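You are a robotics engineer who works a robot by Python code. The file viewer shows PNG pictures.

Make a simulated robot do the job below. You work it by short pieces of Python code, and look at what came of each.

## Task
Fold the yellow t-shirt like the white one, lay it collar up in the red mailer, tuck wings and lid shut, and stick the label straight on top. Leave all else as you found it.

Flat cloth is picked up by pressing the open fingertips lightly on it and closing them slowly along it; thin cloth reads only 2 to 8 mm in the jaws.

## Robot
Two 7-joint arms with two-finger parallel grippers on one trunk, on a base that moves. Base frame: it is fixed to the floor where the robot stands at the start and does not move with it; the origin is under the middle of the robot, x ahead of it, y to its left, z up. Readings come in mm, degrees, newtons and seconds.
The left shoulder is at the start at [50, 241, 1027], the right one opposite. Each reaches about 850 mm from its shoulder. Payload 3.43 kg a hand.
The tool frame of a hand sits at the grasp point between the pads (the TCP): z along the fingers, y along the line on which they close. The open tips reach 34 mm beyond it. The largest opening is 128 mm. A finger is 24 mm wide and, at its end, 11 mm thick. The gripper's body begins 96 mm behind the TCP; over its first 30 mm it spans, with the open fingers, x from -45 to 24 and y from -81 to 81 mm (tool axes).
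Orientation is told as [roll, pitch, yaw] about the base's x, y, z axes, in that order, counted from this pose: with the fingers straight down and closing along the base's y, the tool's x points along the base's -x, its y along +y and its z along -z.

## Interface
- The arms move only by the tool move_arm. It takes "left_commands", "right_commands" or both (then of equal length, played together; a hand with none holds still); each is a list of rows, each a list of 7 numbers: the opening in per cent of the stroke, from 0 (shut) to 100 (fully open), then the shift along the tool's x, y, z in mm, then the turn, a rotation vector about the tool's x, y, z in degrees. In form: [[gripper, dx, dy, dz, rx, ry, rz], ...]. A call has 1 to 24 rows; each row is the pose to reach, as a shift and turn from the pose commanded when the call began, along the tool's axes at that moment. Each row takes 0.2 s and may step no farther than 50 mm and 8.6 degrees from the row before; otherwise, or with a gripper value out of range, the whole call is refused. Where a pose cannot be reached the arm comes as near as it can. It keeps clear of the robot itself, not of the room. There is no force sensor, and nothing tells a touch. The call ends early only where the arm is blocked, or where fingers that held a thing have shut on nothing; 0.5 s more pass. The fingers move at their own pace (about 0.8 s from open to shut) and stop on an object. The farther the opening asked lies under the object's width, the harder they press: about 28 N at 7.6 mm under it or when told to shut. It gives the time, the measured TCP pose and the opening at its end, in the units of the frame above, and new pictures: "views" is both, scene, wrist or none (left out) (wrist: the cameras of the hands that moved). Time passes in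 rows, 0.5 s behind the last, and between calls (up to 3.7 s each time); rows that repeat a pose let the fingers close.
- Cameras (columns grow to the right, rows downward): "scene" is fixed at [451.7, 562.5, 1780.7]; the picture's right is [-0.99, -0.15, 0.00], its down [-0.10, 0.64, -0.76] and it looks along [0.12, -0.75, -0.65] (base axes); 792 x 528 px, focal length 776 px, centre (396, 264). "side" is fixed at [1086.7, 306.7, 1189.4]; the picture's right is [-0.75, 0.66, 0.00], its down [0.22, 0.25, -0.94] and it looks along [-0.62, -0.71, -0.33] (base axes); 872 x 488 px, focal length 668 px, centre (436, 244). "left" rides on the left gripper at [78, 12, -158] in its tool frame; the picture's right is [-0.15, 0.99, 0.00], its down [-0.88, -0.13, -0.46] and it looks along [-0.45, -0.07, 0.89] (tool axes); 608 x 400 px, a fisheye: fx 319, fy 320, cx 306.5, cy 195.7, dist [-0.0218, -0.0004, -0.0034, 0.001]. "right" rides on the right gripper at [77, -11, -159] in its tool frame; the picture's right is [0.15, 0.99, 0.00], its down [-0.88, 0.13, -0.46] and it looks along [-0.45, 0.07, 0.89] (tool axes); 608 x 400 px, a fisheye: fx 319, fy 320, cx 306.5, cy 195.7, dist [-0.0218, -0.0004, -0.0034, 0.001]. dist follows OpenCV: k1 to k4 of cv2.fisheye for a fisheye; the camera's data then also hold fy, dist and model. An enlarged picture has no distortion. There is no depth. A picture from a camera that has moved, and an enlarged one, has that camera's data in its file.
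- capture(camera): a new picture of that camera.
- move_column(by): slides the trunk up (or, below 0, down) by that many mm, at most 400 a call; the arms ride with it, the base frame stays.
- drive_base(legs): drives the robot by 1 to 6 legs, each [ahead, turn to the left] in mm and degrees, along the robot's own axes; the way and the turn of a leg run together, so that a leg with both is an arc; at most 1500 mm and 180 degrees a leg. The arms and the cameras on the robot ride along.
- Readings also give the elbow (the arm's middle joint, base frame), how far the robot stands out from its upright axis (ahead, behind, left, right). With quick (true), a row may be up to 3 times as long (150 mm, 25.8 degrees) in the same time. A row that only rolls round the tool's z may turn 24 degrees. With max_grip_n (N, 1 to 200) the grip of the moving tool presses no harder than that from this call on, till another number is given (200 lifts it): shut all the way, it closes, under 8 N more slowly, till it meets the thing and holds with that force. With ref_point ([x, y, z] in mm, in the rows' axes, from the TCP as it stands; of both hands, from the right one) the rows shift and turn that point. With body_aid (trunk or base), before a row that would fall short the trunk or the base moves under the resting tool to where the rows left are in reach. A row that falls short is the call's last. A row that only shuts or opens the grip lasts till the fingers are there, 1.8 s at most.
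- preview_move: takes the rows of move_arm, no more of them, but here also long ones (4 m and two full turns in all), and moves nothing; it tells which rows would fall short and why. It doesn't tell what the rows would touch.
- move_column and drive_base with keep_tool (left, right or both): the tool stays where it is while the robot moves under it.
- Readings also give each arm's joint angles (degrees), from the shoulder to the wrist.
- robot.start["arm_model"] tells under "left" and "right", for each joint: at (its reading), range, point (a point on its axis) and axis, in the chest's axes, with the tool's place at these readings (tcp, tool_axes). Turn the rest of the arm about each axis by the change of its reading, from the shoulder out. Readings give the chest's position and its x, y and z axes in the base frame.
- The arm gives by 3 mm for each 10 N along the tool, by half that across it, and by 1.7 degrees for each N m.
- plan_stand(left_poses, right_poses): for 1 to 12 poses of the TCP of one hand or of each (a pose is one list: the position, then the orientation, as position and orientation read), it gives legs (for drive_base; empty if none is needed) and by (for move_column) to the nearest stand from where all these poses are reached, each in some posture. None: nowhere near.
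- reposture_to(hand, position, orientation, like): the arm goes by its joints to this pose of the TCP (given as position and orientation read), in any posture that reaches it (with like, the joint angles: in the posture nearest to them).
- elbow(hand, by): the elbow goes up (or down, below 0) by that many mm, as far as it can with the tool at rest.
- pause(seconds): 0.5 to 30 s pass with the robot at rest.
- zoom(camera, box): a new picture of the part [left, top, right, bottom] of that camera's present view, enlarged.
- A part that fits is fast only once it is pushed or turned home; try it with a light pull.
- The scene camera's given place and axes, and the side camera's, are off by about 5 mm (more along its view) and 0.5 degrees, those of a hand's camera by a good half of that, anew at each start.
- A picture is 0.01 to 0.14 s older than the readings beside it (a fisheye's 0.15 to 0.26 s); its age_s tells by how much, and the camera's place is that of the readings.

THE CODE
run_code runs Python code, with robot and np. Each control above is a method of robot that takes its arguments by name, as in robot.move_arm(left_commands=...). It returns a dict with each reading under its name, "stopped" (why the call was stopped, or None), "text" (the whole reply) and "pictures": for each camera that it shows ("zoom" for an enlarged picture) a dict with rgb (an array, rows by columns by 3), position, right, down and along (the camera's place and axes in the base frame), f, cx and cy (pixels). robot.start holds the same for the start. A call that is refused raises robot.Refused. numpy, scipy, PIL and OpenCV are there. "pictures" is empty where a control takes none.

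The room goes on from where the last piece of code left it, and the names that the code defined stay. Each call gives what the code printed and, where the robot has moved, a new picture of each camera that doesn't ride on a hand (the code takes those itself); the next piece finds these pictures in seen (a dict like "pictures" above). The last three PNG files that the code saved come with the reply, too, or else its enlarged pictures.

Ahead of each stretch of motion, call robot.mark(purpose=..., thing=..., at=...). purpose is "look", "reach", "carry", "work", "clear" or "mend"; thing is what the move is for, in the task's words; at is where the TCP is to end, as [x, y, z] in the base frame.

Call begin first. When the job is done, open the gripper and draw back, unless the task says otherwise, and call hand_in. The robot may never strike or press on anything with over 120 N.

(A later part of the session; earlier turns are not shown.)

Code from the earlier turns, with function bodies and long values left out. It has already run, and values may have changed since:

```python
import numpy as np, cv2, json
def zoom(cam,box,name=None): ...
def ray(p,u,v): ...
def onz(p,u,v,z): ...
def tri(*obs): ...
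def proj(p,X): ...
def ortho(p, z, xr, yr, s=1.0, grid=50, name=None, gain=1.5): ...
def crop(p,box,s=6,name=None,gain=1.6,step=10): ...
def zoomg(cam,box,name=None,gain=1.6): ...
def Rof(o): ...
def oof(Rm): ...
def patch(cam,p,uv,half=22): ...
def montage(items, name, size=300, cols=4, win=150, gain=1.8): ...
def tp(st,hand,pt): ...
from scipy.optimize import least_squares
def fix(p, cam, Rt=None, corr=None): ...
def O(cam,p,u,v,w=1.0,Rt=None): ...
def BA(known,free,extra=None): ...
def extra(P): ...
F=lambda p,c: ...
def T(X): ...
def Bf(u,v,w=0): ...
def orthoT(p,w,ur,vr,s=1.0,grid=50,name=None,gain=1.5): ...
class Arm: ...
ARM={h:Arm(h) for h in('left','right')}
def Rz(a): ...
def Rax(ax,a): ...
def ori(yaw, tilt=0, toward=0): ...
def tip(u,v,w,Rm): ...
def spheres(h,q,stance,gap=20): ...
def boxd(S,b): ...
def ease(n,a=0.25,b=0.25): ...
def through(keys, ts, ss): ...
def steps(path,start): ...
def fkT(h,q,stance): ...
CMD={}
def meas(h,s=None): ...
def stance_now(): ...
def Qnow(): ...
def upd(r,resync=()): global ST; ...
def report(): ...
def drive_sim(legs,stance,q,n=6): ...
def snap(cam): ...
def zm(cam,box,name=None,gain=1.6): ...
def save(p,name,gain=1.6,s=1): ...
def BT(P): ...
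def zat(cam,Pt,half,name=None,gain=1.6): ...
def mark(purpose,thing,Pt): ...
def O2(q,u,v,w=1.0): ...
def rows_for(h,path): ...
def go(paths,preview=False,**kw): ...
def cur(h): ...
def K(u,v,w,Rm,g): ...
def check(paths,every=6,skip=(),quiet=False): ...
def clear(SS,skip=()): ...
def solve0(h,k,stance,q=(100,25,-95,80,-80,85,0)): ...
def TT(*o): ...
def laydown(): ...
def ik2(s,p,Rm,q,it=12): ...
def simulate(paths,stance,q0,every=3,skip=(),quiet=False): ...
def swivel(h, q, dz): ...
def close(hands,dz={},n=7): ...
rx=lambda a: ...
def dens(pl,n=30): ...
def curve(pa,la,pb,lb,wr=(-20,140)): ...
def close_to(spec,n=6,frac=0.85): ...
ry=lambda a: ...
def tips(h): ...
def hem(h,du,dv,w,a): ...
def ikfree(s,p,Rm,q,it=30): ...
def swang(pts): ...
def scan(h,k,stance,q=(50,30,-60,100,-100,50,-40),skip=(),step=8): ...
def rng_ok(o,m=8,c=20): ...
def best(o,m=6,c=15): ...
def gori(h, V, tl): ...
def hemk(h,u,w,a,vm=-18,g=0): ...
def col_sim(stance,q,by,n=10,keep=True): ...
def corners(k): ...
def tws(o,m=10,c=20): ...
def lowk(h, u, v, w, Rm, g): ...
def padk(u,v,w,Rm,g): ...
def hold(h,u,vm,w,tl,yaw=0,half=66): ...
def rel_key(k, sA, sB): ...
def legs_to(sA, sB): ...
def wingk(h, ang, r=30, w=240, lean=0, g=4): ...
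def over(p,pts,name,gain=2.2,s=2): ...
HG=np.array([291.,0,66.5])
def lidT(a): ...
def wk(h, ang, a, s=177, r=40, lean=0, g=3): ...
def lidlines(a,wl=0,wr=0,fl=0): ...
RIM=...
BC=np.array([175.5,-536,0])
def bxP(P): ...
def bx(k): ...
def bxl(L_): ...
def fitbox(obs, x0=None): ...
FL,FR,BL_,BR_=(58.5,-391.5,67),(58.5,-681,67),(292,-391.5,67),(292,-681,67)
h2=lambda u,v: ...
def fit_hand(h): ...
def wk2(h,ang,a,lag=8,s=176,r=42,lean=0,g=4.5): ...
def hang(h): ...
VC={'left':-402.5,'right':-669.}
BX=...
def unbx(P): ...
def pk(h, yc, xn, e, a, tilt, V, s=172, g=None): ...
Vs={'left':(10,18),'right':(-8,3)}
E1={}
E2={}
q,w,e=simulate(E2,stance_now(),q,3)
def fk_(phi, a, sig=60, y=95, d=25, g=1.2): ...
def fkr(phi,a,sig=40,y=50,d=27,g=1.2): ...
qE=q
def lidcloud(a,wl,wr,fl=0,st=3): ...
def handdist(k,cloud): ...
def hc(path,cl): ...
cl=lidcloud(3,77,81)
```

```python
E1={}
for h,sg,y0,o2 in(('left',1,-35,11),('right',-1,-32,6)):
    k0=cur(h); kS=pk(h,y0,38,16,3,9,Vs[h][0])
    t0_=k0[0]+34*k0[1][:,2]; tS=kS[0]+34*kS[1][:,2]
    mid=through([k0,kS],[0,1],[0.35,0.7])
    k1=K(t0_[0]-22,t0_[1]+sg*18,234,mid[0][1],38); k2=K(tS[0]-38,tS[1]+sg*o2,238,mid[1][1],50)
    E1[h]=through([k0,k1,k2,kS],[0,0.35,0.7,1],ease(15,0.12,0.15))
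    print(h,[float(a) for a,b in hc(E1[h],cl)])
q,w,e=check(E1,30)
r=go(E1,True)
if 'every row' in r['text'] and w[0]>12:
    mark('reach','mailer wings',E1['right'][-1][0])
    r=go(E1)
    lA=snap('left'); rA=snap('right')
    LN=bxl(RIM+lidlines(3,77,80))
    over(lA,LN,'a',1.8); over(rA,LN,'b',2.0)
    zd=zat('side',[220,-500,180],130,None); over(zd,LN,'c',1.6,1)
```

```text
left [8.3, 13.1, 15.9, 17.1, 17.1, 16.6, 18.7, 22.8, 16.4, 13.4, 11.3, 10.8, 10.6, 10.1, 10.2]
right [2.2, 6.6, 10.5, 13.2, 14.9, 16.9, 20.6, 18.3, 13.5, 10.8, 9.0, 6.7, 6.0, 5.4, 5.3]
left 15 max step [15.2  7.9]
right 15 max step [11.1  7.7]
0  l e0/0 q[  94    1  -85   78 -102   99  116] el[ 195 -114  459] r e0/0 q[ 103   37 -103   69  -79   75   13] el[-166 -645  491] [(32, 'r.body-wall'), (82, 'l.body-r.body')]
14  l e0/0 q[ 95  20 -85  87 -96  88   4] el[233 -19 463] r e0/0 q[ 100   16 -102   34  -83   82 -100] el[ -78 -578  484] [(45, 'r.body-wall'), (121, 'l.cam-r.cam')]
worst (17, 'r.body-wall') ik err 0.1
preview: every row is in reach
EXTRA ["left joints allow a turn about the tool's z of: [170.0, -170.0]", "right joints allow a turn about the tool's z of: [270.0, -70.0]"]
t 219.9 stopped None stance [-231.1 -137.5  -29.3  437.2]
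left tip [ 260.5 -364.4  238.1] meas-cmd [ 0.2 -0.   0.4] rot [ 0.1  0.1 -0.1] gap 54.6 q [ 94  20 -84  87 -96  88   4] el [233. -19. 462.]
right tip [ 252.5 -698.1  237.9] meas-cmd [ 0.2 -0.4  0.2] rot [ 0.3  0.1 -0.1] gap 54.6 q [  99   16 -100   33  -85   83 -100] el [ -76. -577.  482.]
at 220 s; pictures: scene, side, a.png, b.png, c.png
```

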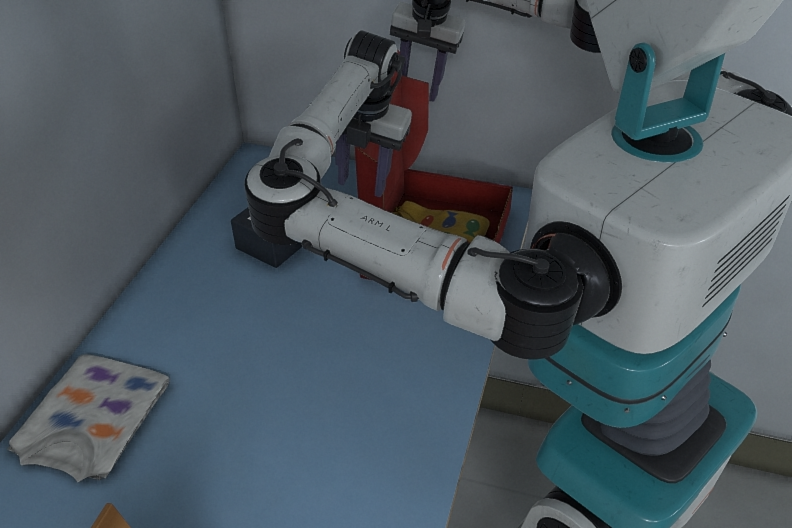

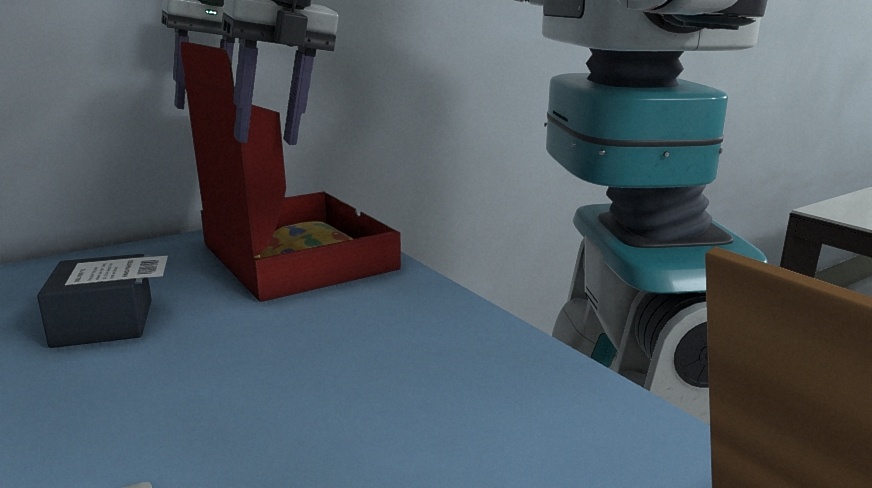

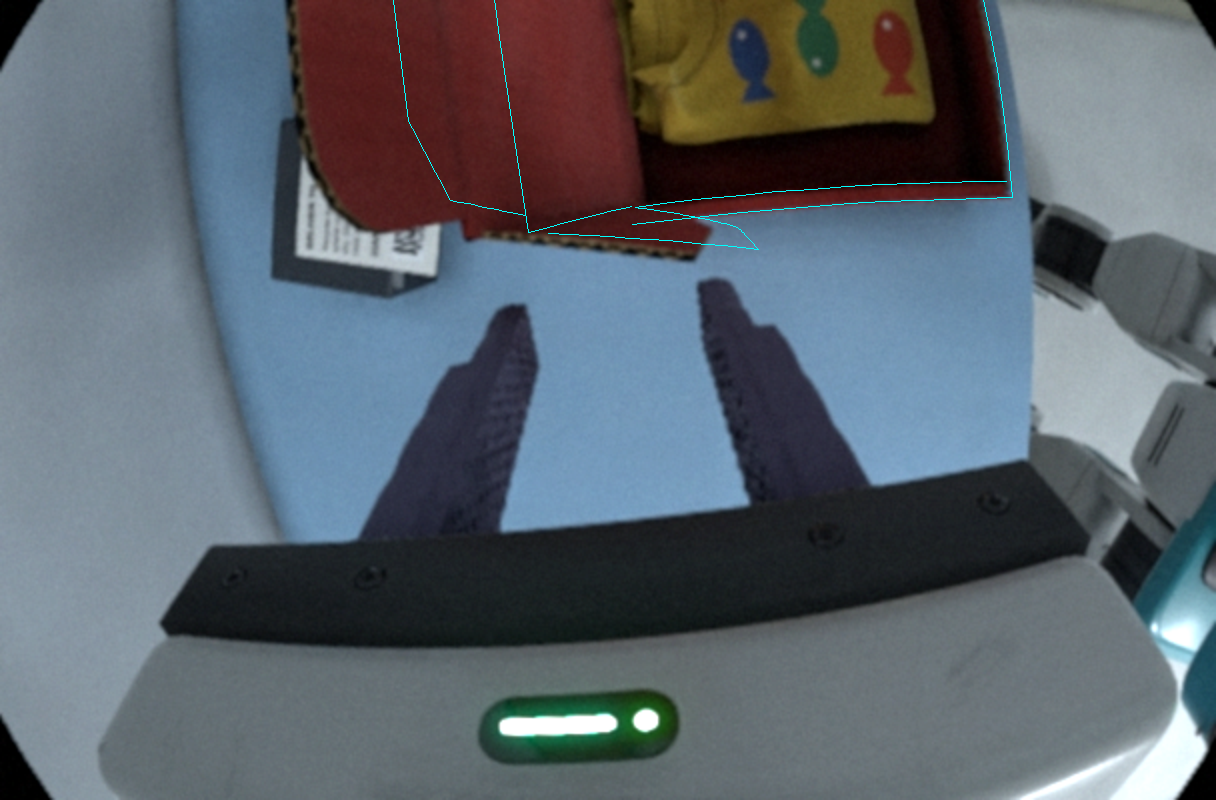

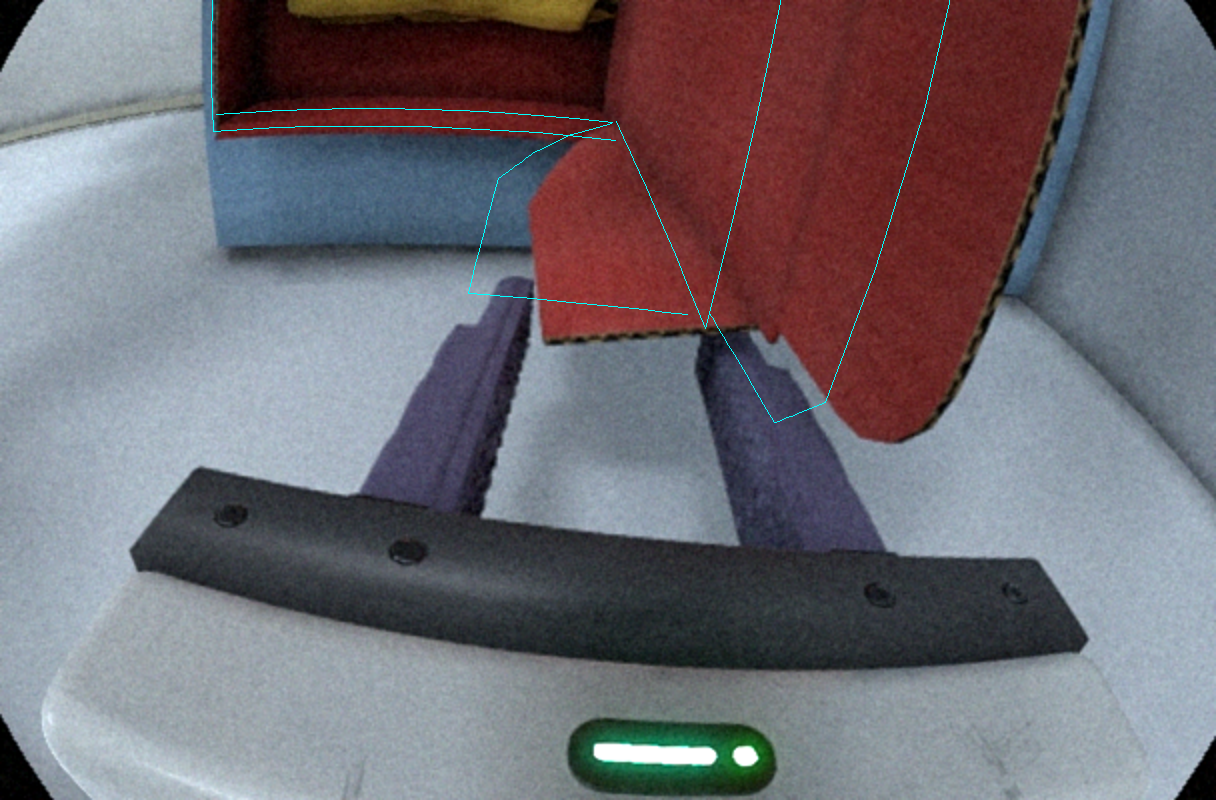

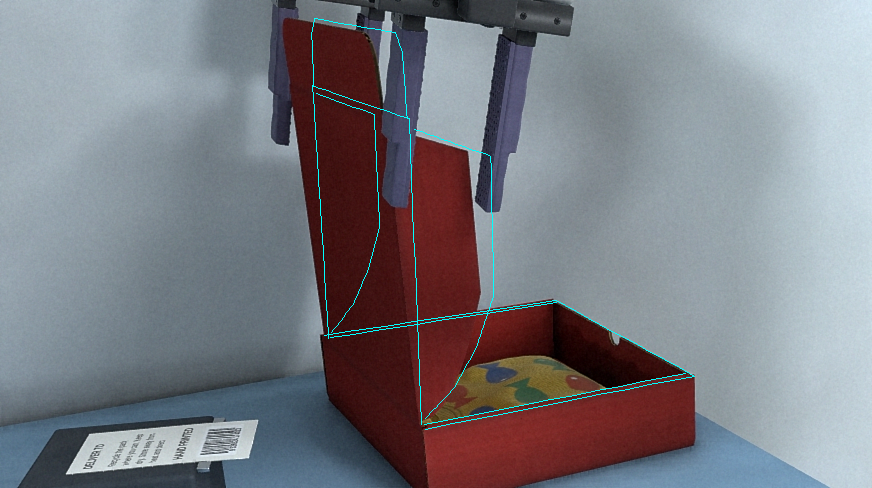

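```python
def lidpt(a,v,s,d=0,an=0,sg=1): 
    return HG+ry(a)@np.array([-d*np.sin(np.radians(an)),v+sg*d*np.cos(np.radians(an)),s])
def fitall(x0,obs):
    def res(x):
        out=[]
        for p,uv,f in obs:
            X=BC+Rz(x[2])@(np.array(f(x),float)-BC)+[x[0],x[1],0]; Xb=BT(X)
            out+=list((proj(p,Xb)[0]-np.array(uv))*np.linalg.norm(Xb-p['position'])/p['f'])
        return out
    s=least_squares(res,x0); print('fit',np.round(s.x,1),'res',np.round(s.fun,1)); return s.x
cst=lambda P:(lambda x:P)
x=fitall(BX+[-2,77,76,54],[(zd,(694,376),cst(FL)),(zd,(425,430),cst(BL_)),(zd,(321,335),cst(BR_)),(zd,(554,300),cst(FR)),(lA,h2(1012,197),cst(FL)),(rA,h2(215,138),cst(FR)),
  (lA,h2(466,239),lambda x:lidpt(x[3],-402,228)),(rA,h2(775,341),lambda x:lidpt(x[3],-669.5,228)),
  (lA,h2(695,259),lambda x:lidpt(x[3],VC['left'],202,x[6],x[4],1)),(zd,(467,151),lambda x:lidpt(x[3],VC['left'],202,x[6],x[4],1)),(rA,h2(544,343),lambda x:lidpt(x[3],VC['right'],202,x[6],x[5],-1))])
BX=list(x[:3]); LN=bxl(RIM+lidlines(x[3],x[4],x[5])); over(lA,LN,'a',1.8); over(rA,LN,'b',2.0)
```

```text
fit [-14.8   3.9  -1.2  -1.2  74.7  68.2  54.1] res [-0.5 -0.8 -0.7 -1.1  1.2 -0.5 -1.  -0.9  0.2 -0.9 -0.4 -1.1 -0.3  1.  -0.1 -0.3  0.  -0.2  0.2  1.3  0.2 -0.1]
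at 220 s; pictures: a.png, b.png
```

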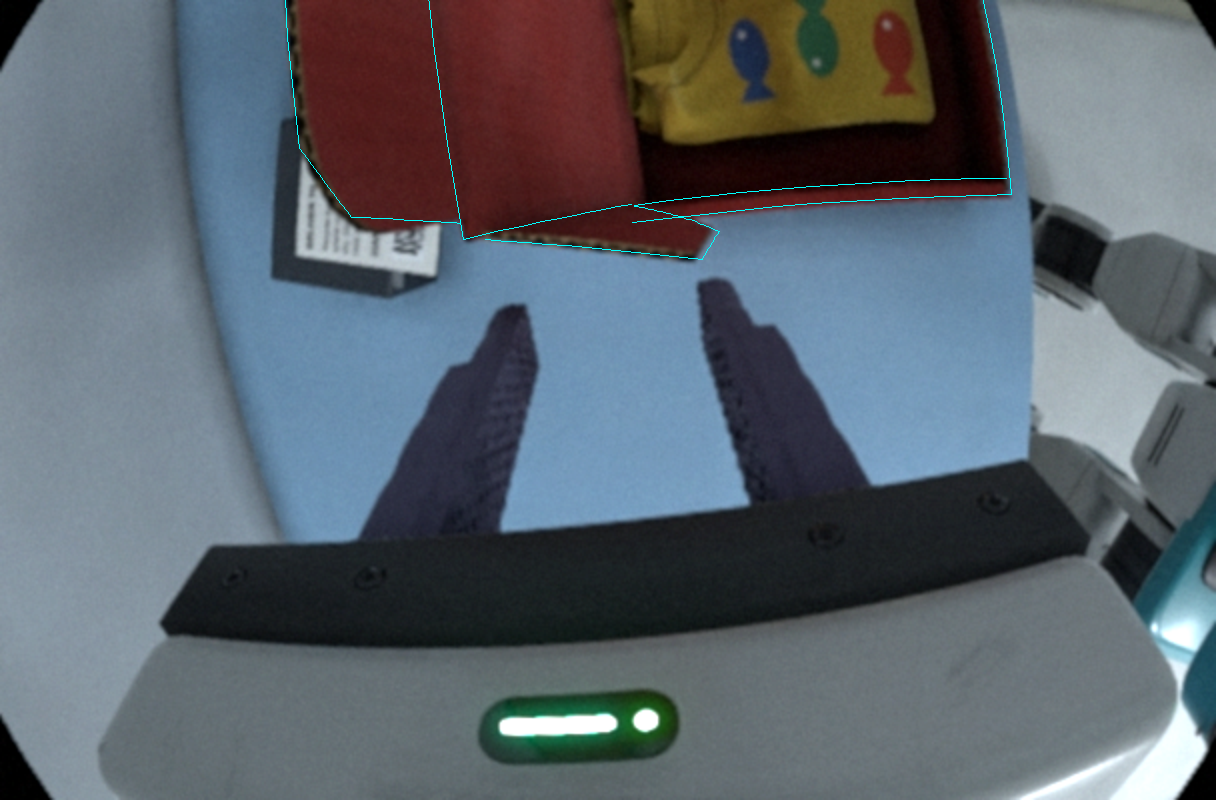

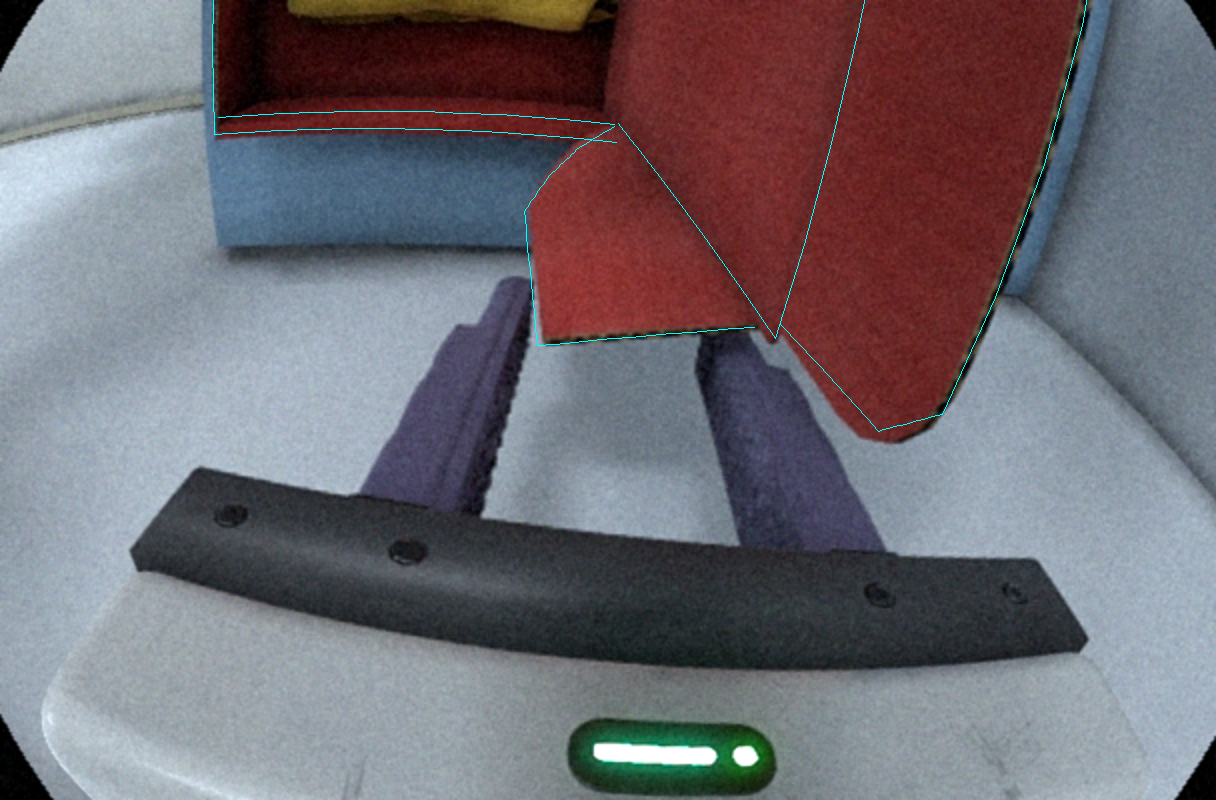

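```python
def pk2(h,ye,xn,e,psi,a,tilt,V,s=172,g=None):
    sg=1 if h=='left' else -1; ps=np.radians(psi)
    g0=(xn+1.5+e)/np.cos(ps); n=np.array([-np.cos(ps),np.sin(ps)]); xh=np.array([np.sin(ps),np.cos(ps)])
    c=np.array([xn,ye])-12*xh+g0/2*n
    t=HG+ry(a)@np.array([-c[0],0,s]); t[1]=VC[h]-sg*c[1]
    return bx(K(*t,ry(tilt)@Rz(-sg*psi)@ori(sg*90,V,-sg*90),g0 if g is None else g))
GL=[cur('left'),pk2('left',-25,43,12,16,-1.2,7,11),pk2('left',-19,42,9,32,-1.2,6,11),pk2('left',-18,42,0,32,7,7,11)]
GR=[cur('right'),pk2('right',-29,32,14,0,3,9,-8),pk2('right',-30,36,15,0,5,9,-8),pk2('right',-30,39,14,0,7,9,-8)]
ts=[0,2.4,5,9]; ss=np.arange(1,10)
H1={'left':through(GL,ts,ss),'right':through(GR,ts,ss)}
for i,a in enumerate(np.interp(ss,[5,6,9],[-1.2,-0.5,7])):
    cl=lidcloud(a,74.7,68.2); print(i,round(a,1),[(h[0],{n:round(min(handdist(H1[h][i],c)),1) for n,c in cl.items() if min(handdist(H1[h][i],c))<12}) for h in H1])
q,w,e=check(H1,30)
tab=[(-1.5,42,24,10,7),(13,40,14,4,7.5),(26.5,34,6,1,8),(38,24,0,0,8),(46,10,0,0,8)]
H2={'left':through([H1['left'][-1]]+[pk2('left',ye,xn,0,ps,a,8,np.interp(ye,[-18,46],[11,16])) for ye,xn,ps,e,a in tab],[0,1.1,2,3,4,5.2],ease(11,0.15,0.2)*5.2),
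    'right':through([H1['right'][-1]]+[pk2('right',ye,xn,e,0,a,np.interp(ye,[-2,38],[9,8]),np.interp(ye,[-30,46],[-8,3])) for ye,xn,ps,e,a in tab],[0,1.1,2,3,4,5.2],ease(11,0.15,0.2)*5.2)}
for h in H2:
    k=pk2(h,47,7,0,0,8,8,16 if h=='left' else 3,g=3); H2[h]+=[k,k,k]
    print(h,steps(H2[h],H1[h][-1]),[round(k[2]) for k in H2[h]])
cl=lidcloud(8,170,170)
for h in H2: print(h,{n:np.round(handdist(H2[h][-1][:2]+(10,),c),1) for n,c in cl.items() if n=='flap'})
q,w,e=simulate(H2,stance_now(),q,6)
r=go({h:H1[h]+H2[h] for h in H1},True)
```

```text
0 -1.2 [('l', {'wingl': np.float64(10.2)}), ('r', {'wingr': np.float64(-0.3)})]
1 -1.2 [('l', {'wingl': np.float64(11.3)}), ('r', {'wingr': np.float64(1.8)})]
2 -1.2 [('l', {'wingl': np.float64(10.3)}), ('r', {'wingr': np.float64(2.9)})]
3 -1.2 [('l', {'lid': np.float64(9.4), 'flap': np.float64(10.4), 'wingl': np.float64(6.3)}), ('r', {'wingr': np.float64(5.8)})]
4 -1.2 [('l', {'lid': np.float64(7.9), 'flap': np.float64(7.5), 'wingl': np.float64(6.0)}), ('r', {'wingr': np.float64(8.7)})]
5 -0.5 [('l', {'lid': np.float64(7.9), 'flap': np.float64(7.7), 'wingl': np.float64(5.9)}), ('r', {'wingr': np.float64(9.0)})]
6 2.0 [('l', {'lid': np.float64(9.4), 'flap': np.float64(10.5), 'wingl': np.float64(6.2)}), ('r', {'wingr': np.float64(5.0)})]
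7 4.5 [('l', {'lid': np.float64(6.7), 'flap': np.float64(9.7), 'wingl': np.float64(5.7)}), ('r', {'wingr': np.float64(3.8)})]
8 7.0 [('l', {'lid': np.float64(0.2), 'flap': np.float64(6.8), 'wingl': np.float64(4.6)}), ('r', {'wingr': np.float64(4.0)})]
left 9 max step [11.9  6.7]
right 9 max step [6.2 0.1]
0  l e0/0 q[ 94  20 -84  84 -94  88  -6] el[233 -20 460] r e0/0 q[  99   15 -100   30  -85   83 -102] el[ -71 -572  480] [(39, 'r.body-wall'), (128, 'l.cam-r.cam')]
8  l e0/0 q[ 93  15 -83  77 -90  89 -33] el[226 -45 458] r e0/0 q[ 100   20 -101   38  -85   82  -99] el[ -91 -592  483] [(34, 'r.body-wall'), (129, 'l.cam-r.cam')]
worst (33, 'r.body-wall') ik err 0.1
left (np.float64(5.545245998792072), np.float64(6.127414793239113)) [51, 49, 47, 44, 40, 36, 31, 25, 19, 14, 12, 3, 3, 3]
right (np.float64(12.697536195457483), np.float64(1.94001465136489)) [54, 54, 53, 47, 42, 37, 31, 25, 19, 14, 12, 3, 3, 3]
left {'flap': array([13.9,  0.7,  0.7, 10.2, 56.4])}
right {'flap': array([15.1,  0.7,  0.7, 11.4, 57.5])}
0  l e0/0 q[ 93  15 -83  77 -90  89 -31] el[226 -45 458] r e0/0 q[ 100   20 -100   40  -85   83  -98] el[ -93 -594  483] [(38, 'r.body-wall'), (122, 'l.cam-r.cam')]
6  l e0/0 q[ 93  14 -84  81 -97  83   1] el[223 -54 456] r e0/0 q[ 99  22 -97  45 -80  85 -95] el[ -98 -599  482] [(61, 'l.cam-r.cam'), (70, 'r.body-wall')]
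12  l e0/0 q[ 93  12 -84  77 -97  82   2] el[220 -62 455] r e0/0 q[ 99  18 -96  40 -78  86 -97] el[ -84 -586  480] [(44, 'l.cam-r.cam'), (78, 'r.wrist-wall')]
13  l e0/0 q[ 93  12 -84  77 -97  82   2] el[220 -62 455] r e0/0 q[ 99  18 -96  40 -78  86 -97] el[ -84 -586  480] [(44, 'l.cam-r.cam'), (78, 'r.wrist-wall')]
worst (38, 'r.body-wall') ik err 0.1
preview: every row is in reach
at 220 s; pictures: scene, side
```

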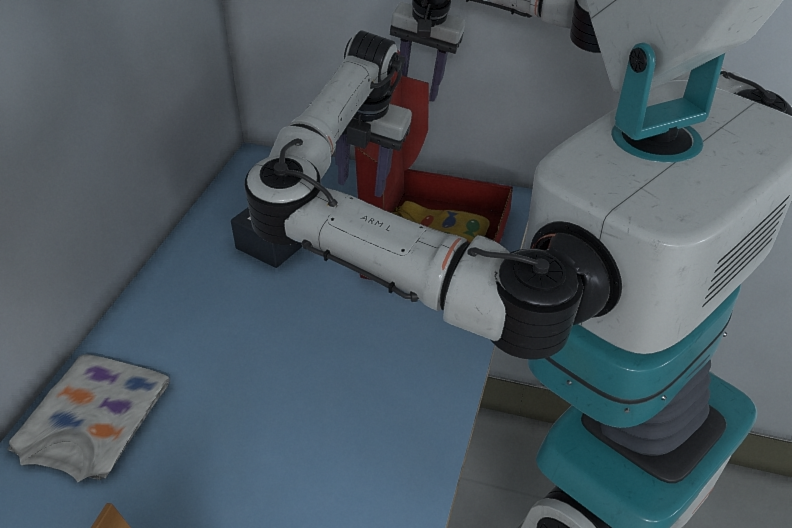

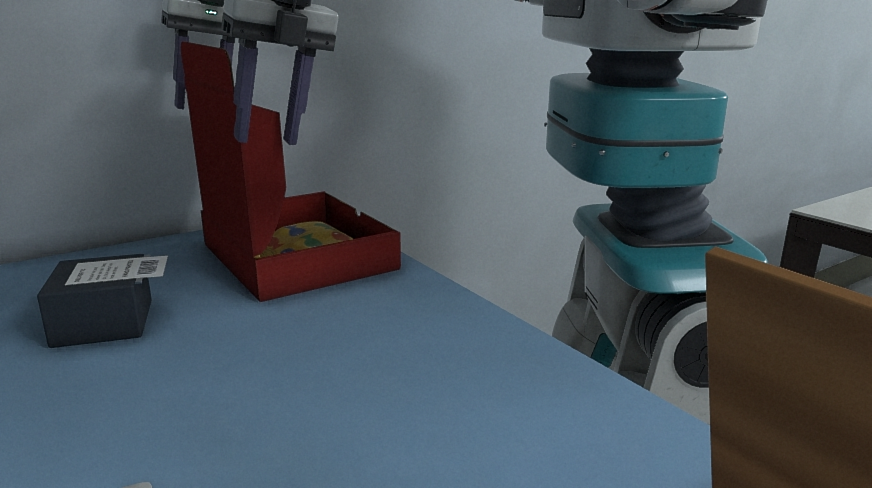

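```python
mark('work','mailer wings',H1['left'][-1][0])
r=go(H1)
lA=snap('left'); rA=snap('right')
LN=bxl(RIM+lidlines(7,74.7,68.2))
over(lA,LN,'a',1.8); over(rA,LN,'b',2.0)
```

```text
EXTRA ["left joints allow a turn about the tool's z of: [130.0, -200.0]", "right joints allow a turn about the tool's z of: [270.0, -70.0]"]
t 222.1 stopped None stance [-231.2 -137.6  -29.3  437.2]
left tip [ 244.7 -385.7  235.4] meas-cmd [ 0.2 -0.  -0.2] rot [ 0. -0.  0.] gap 51.7 q [ 93  15 -83  77 -90  89 -33] el [226. -45. 456.]
right tip [ 240.  -708.9  236.1] meas-cmd [-0.  -0.1  0.3] rot [-0.  -0.1 -0.2] gap 53.6 q [ 100   20 -101   39  -85   82  -99] el [ -91. -593.  484.]
at 222 s; pictures: scene, side, a.png, b.png
```

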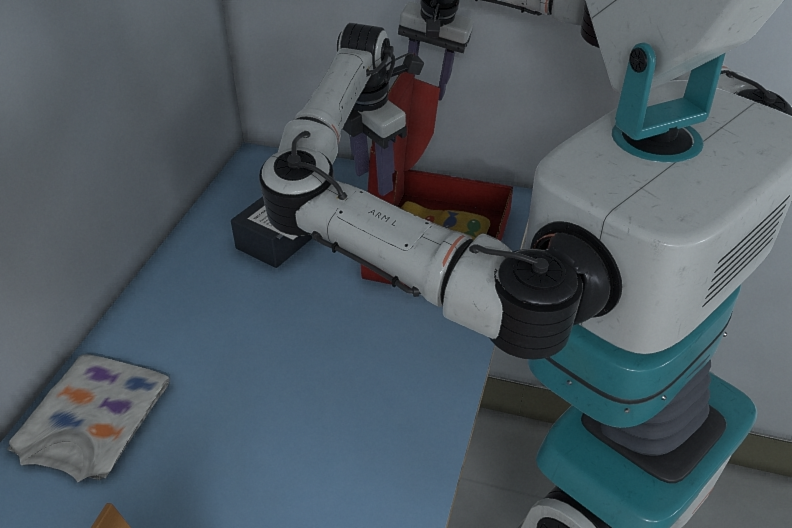

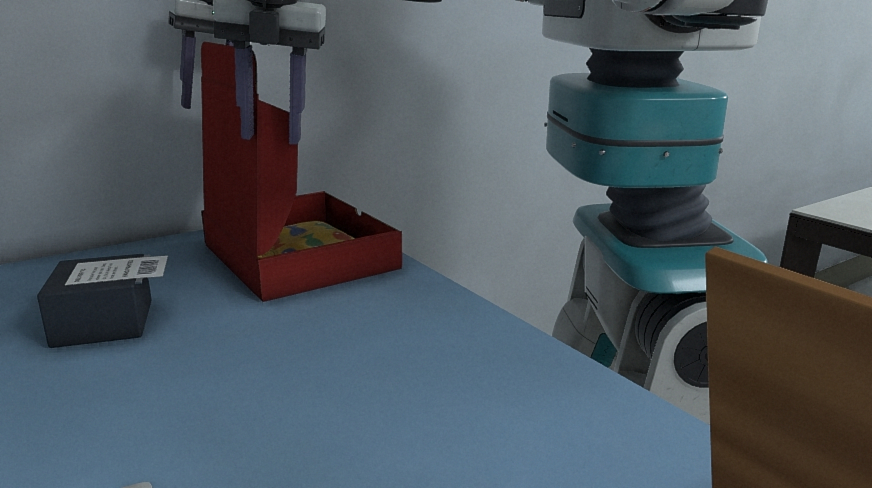

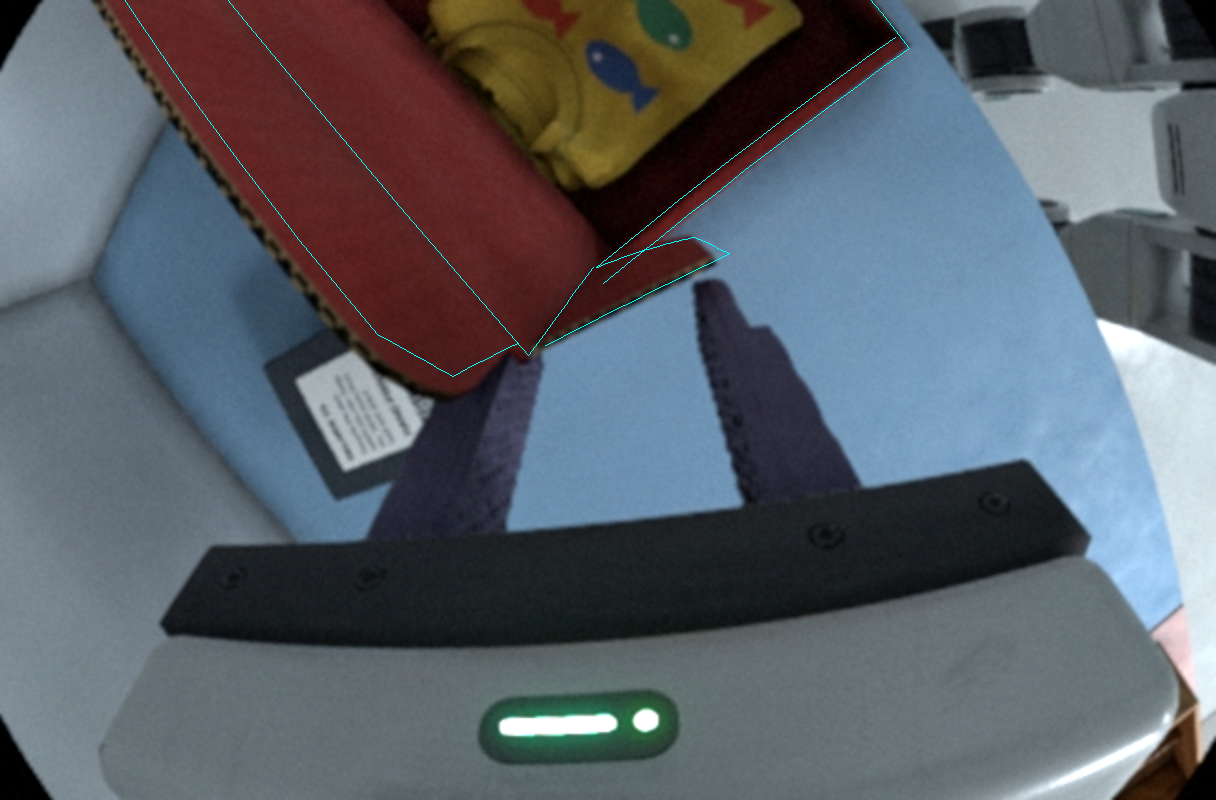

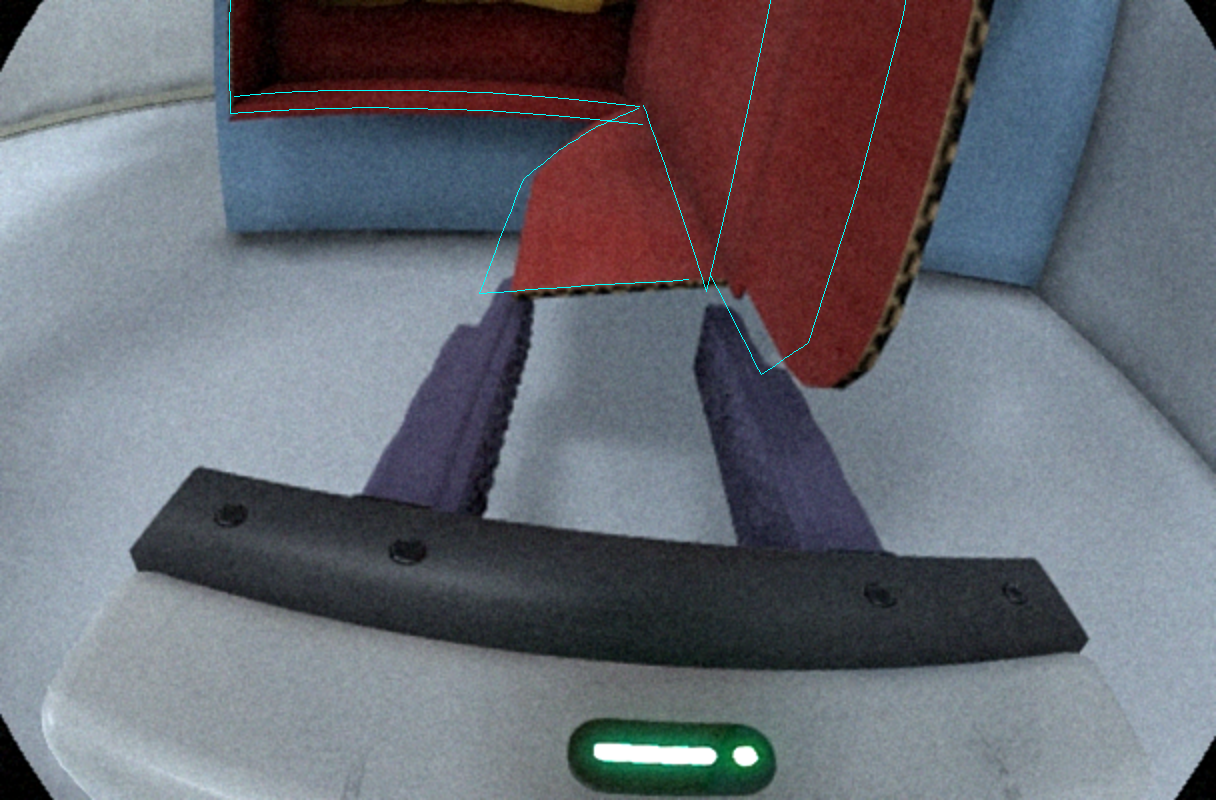

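```python
zd=zat('side',[220,-500,180],130,None); save(zd,'c',1.6)
x=fitall(BX+[5.5,75,68,54],[(lA,h2(911,47),cst(FL)),(rA,h2(231,121),cst(FR)),
  (lA,h2(524,361),lambda x:lidpt(x[3],-402,228)),(rA,h2(742,298),lambda x:lidpt(x[3],-669.5,228)),
  (lA,h2(713,263),lambda x:lidpt(x[3],VC['left'],202,54,x[4],1)),(rA,h2(516,296),lambda x:lidpt(x[3],VC['right'],202,54,x[5],-1)),(seen['side'] and fix(seen['side'],'side'),(261.5,261),cst(BL_)),(fix(seen['side'],'side'),(402,232.5),cst(FL))])
BX=list(x[:3]); aL=x[3]
tab=[(-1.5,41,24,9,aL),(13,39,14,4,aL+0.7),(26.5,33,6,1,aL+1.3),(38,24,0,0,aL+1.7),(46,10,0,0,aL+2)]
kR0=pk2('right',-26,40,13,0,aL,7.5,-8)
H2={'left':through([cur('left'),pk2('left',-17,42,0,31,aL,7,11)]+[pk2('left',ye,xn,0,ps,a,7.5,np.interp(ye,[-18,46],[11,16])) for ye,xn,ps,e,a in tab],[0,0.7,1.8,2.7,3.7,4.7,5.9],ease(12,0.1,0.2)*5.9),
    'right':through([cur('right'),kR0]+[pk2('right',ye,xn,e,0,a,7.5,np.interp(ye,[-30,46],[-8,3])) for ye,xn,ps,e,a in tab],[0,0.7,1.8,2.7,3.7,4.7,5.9],ease(12,0.1,0.2)*5.9)}
for h in H2:
    k=pk2(h,47,7,0,0,aL+2,7.5,16 if h=='left' else 3,g=2); H2[h]+=[k,k,k]
q,w,e=check(H2,30)
cl=lidcloud(aL,x[4],x[5])
for i in range(4): print([(h[0],{n:round(min(handdist(H2[h][i],c)),1) for n,c in cl.items() if min(handdist(H2[h][i],c))<12}) for h in H2])
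r=go(H2,True)
```

```text
fit [-16.8   3.6  -0.3   5.1  75.5  67.7  54. ] res [ 1.3 -3.  -0.6 -1.3  0.1  2.5 -0.2 -1.3  0.9 -0.4 -0.4  0.2 -2.9 -1.2 -1.  -2.4]
left 15 max step [6.  6.2]
right 15 max step [12.2  2.1]
0  l e0/0 q[ 93  16 -83  77 -90  89 -32] el[226 -44 458] r e0/0 q[  99   17 -101   34  -85   83 -101] el[ -82 -583  482] [(35, 'r.body-wall'), (128, 'l.cam-r.cam')]
14  l e0/0 q[ 93  12 -84  77 -97  82   3] el[220 -62 455] r e0/0 q[ 98  17 -96  37 -78  87 -99] el[ -78 -580  479] [(44, 'l.cam-r.cam'), (78, 'r.wrist-wall')]
worst (35, 'r.body-wall') ik err 0.1
[('l', {'lid': np.float64(-0.2), 'flap': np.float64(4.5), 'wingl': np.float64(2.9)}), ('r', {'wingr': np.float64(2.4)})]
[('l', {'lid': np.float64(0.7), 'flap': np.float64(5.2), 'wingl': np.float64(3.3)}), ('r', {'flap': np.float64(10.0), 'wingr': np.float64(-3.1)})]
[('l', {'lid': np.float64(0.8), 'flap': np.float64(3.2), 'wingl': np.float64(-3.5)}), ('r', {'lid': np.float64(9.4), 'flap': np.float64(10.1), 'wingr': np.float64(-7.0)})]
[('l', {'lid': np.float64(0.6), 'flap': np.float64(1.9), 'wingl': np.float64(-6.4)}), ('r', {'lid': np.float64(5.3), 'flap': np.float64(2.9), 'wingr': np.float64(-4.5)})]
preview: every row is in reach
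at 222 s; pictures: scene, side, c.png
```

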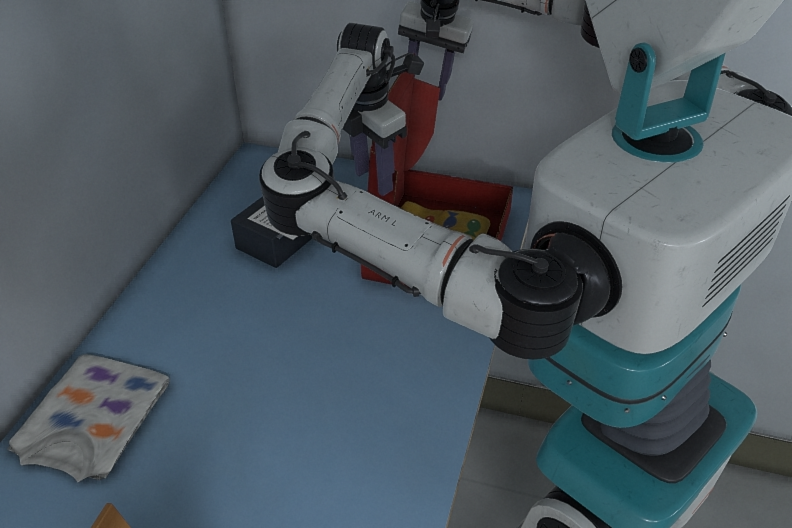

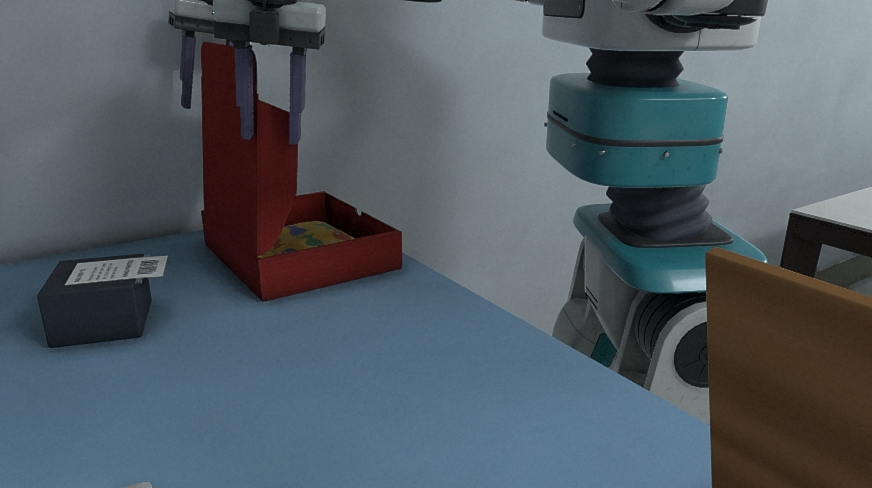

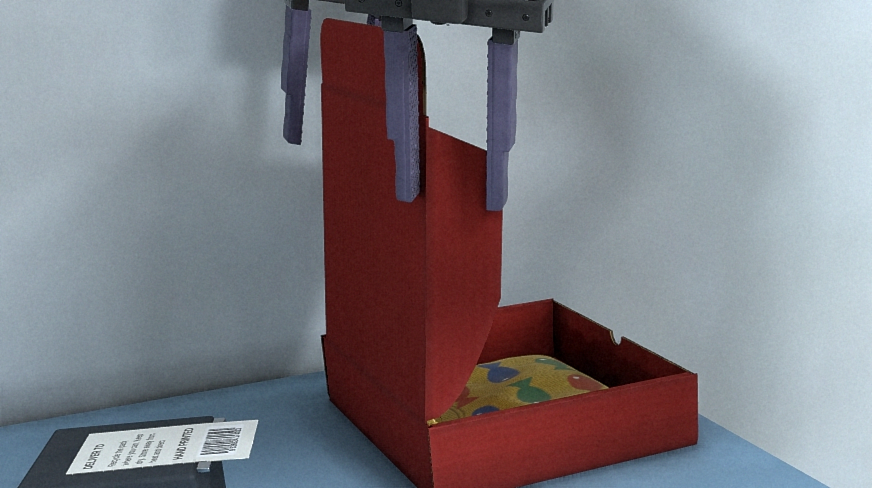

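```python
mark('work','mailer wings',H2['right'][-1][0])
r=go(H2,max_grip_n=16)
if r['stopped']:
    for h in CMD: CMD[h]=meas(h)
lA=snap('left'); rA=snap('right')
LN=bxl(RIM+lidlines(aL+2,170,170))
over(lA,LN,'a',1.8); over(rA,LN,'b',2.0)
zd=zat('side',[220,-500,180],130,None); over(zd,LN,'c',1.6,1)
```

```text
EXTRA ["left joints allow a turn about the tool's z of: [170.0, -170.0]", "right joints allow a turn about the tool's z of: [270.0, -70.0]"]
t 225.4 stopped None stance [-231.2 -137.6  -29.3  437.2]
left tip [ 250.1 -432.9  236.1] meas-cmd [-0.6  1.2 -0.7] rot [ 0.4  0.2 -0.2] gap 8.7 q [ 93  12 -83  77 -97  82   3] el [220. -62. 454.]
right tip [ 249.5 -631.6  236.4] meas-cmd [-0.3 -0.8 -0.4] rot [-0.1  0.1  0.1] gap 8.0 q [ 98  16 -96  37 -79  88 -99] el [ -77. -579.  478.]
at 225 s; pictures: scene, side, a.png, b.png, c.png
```

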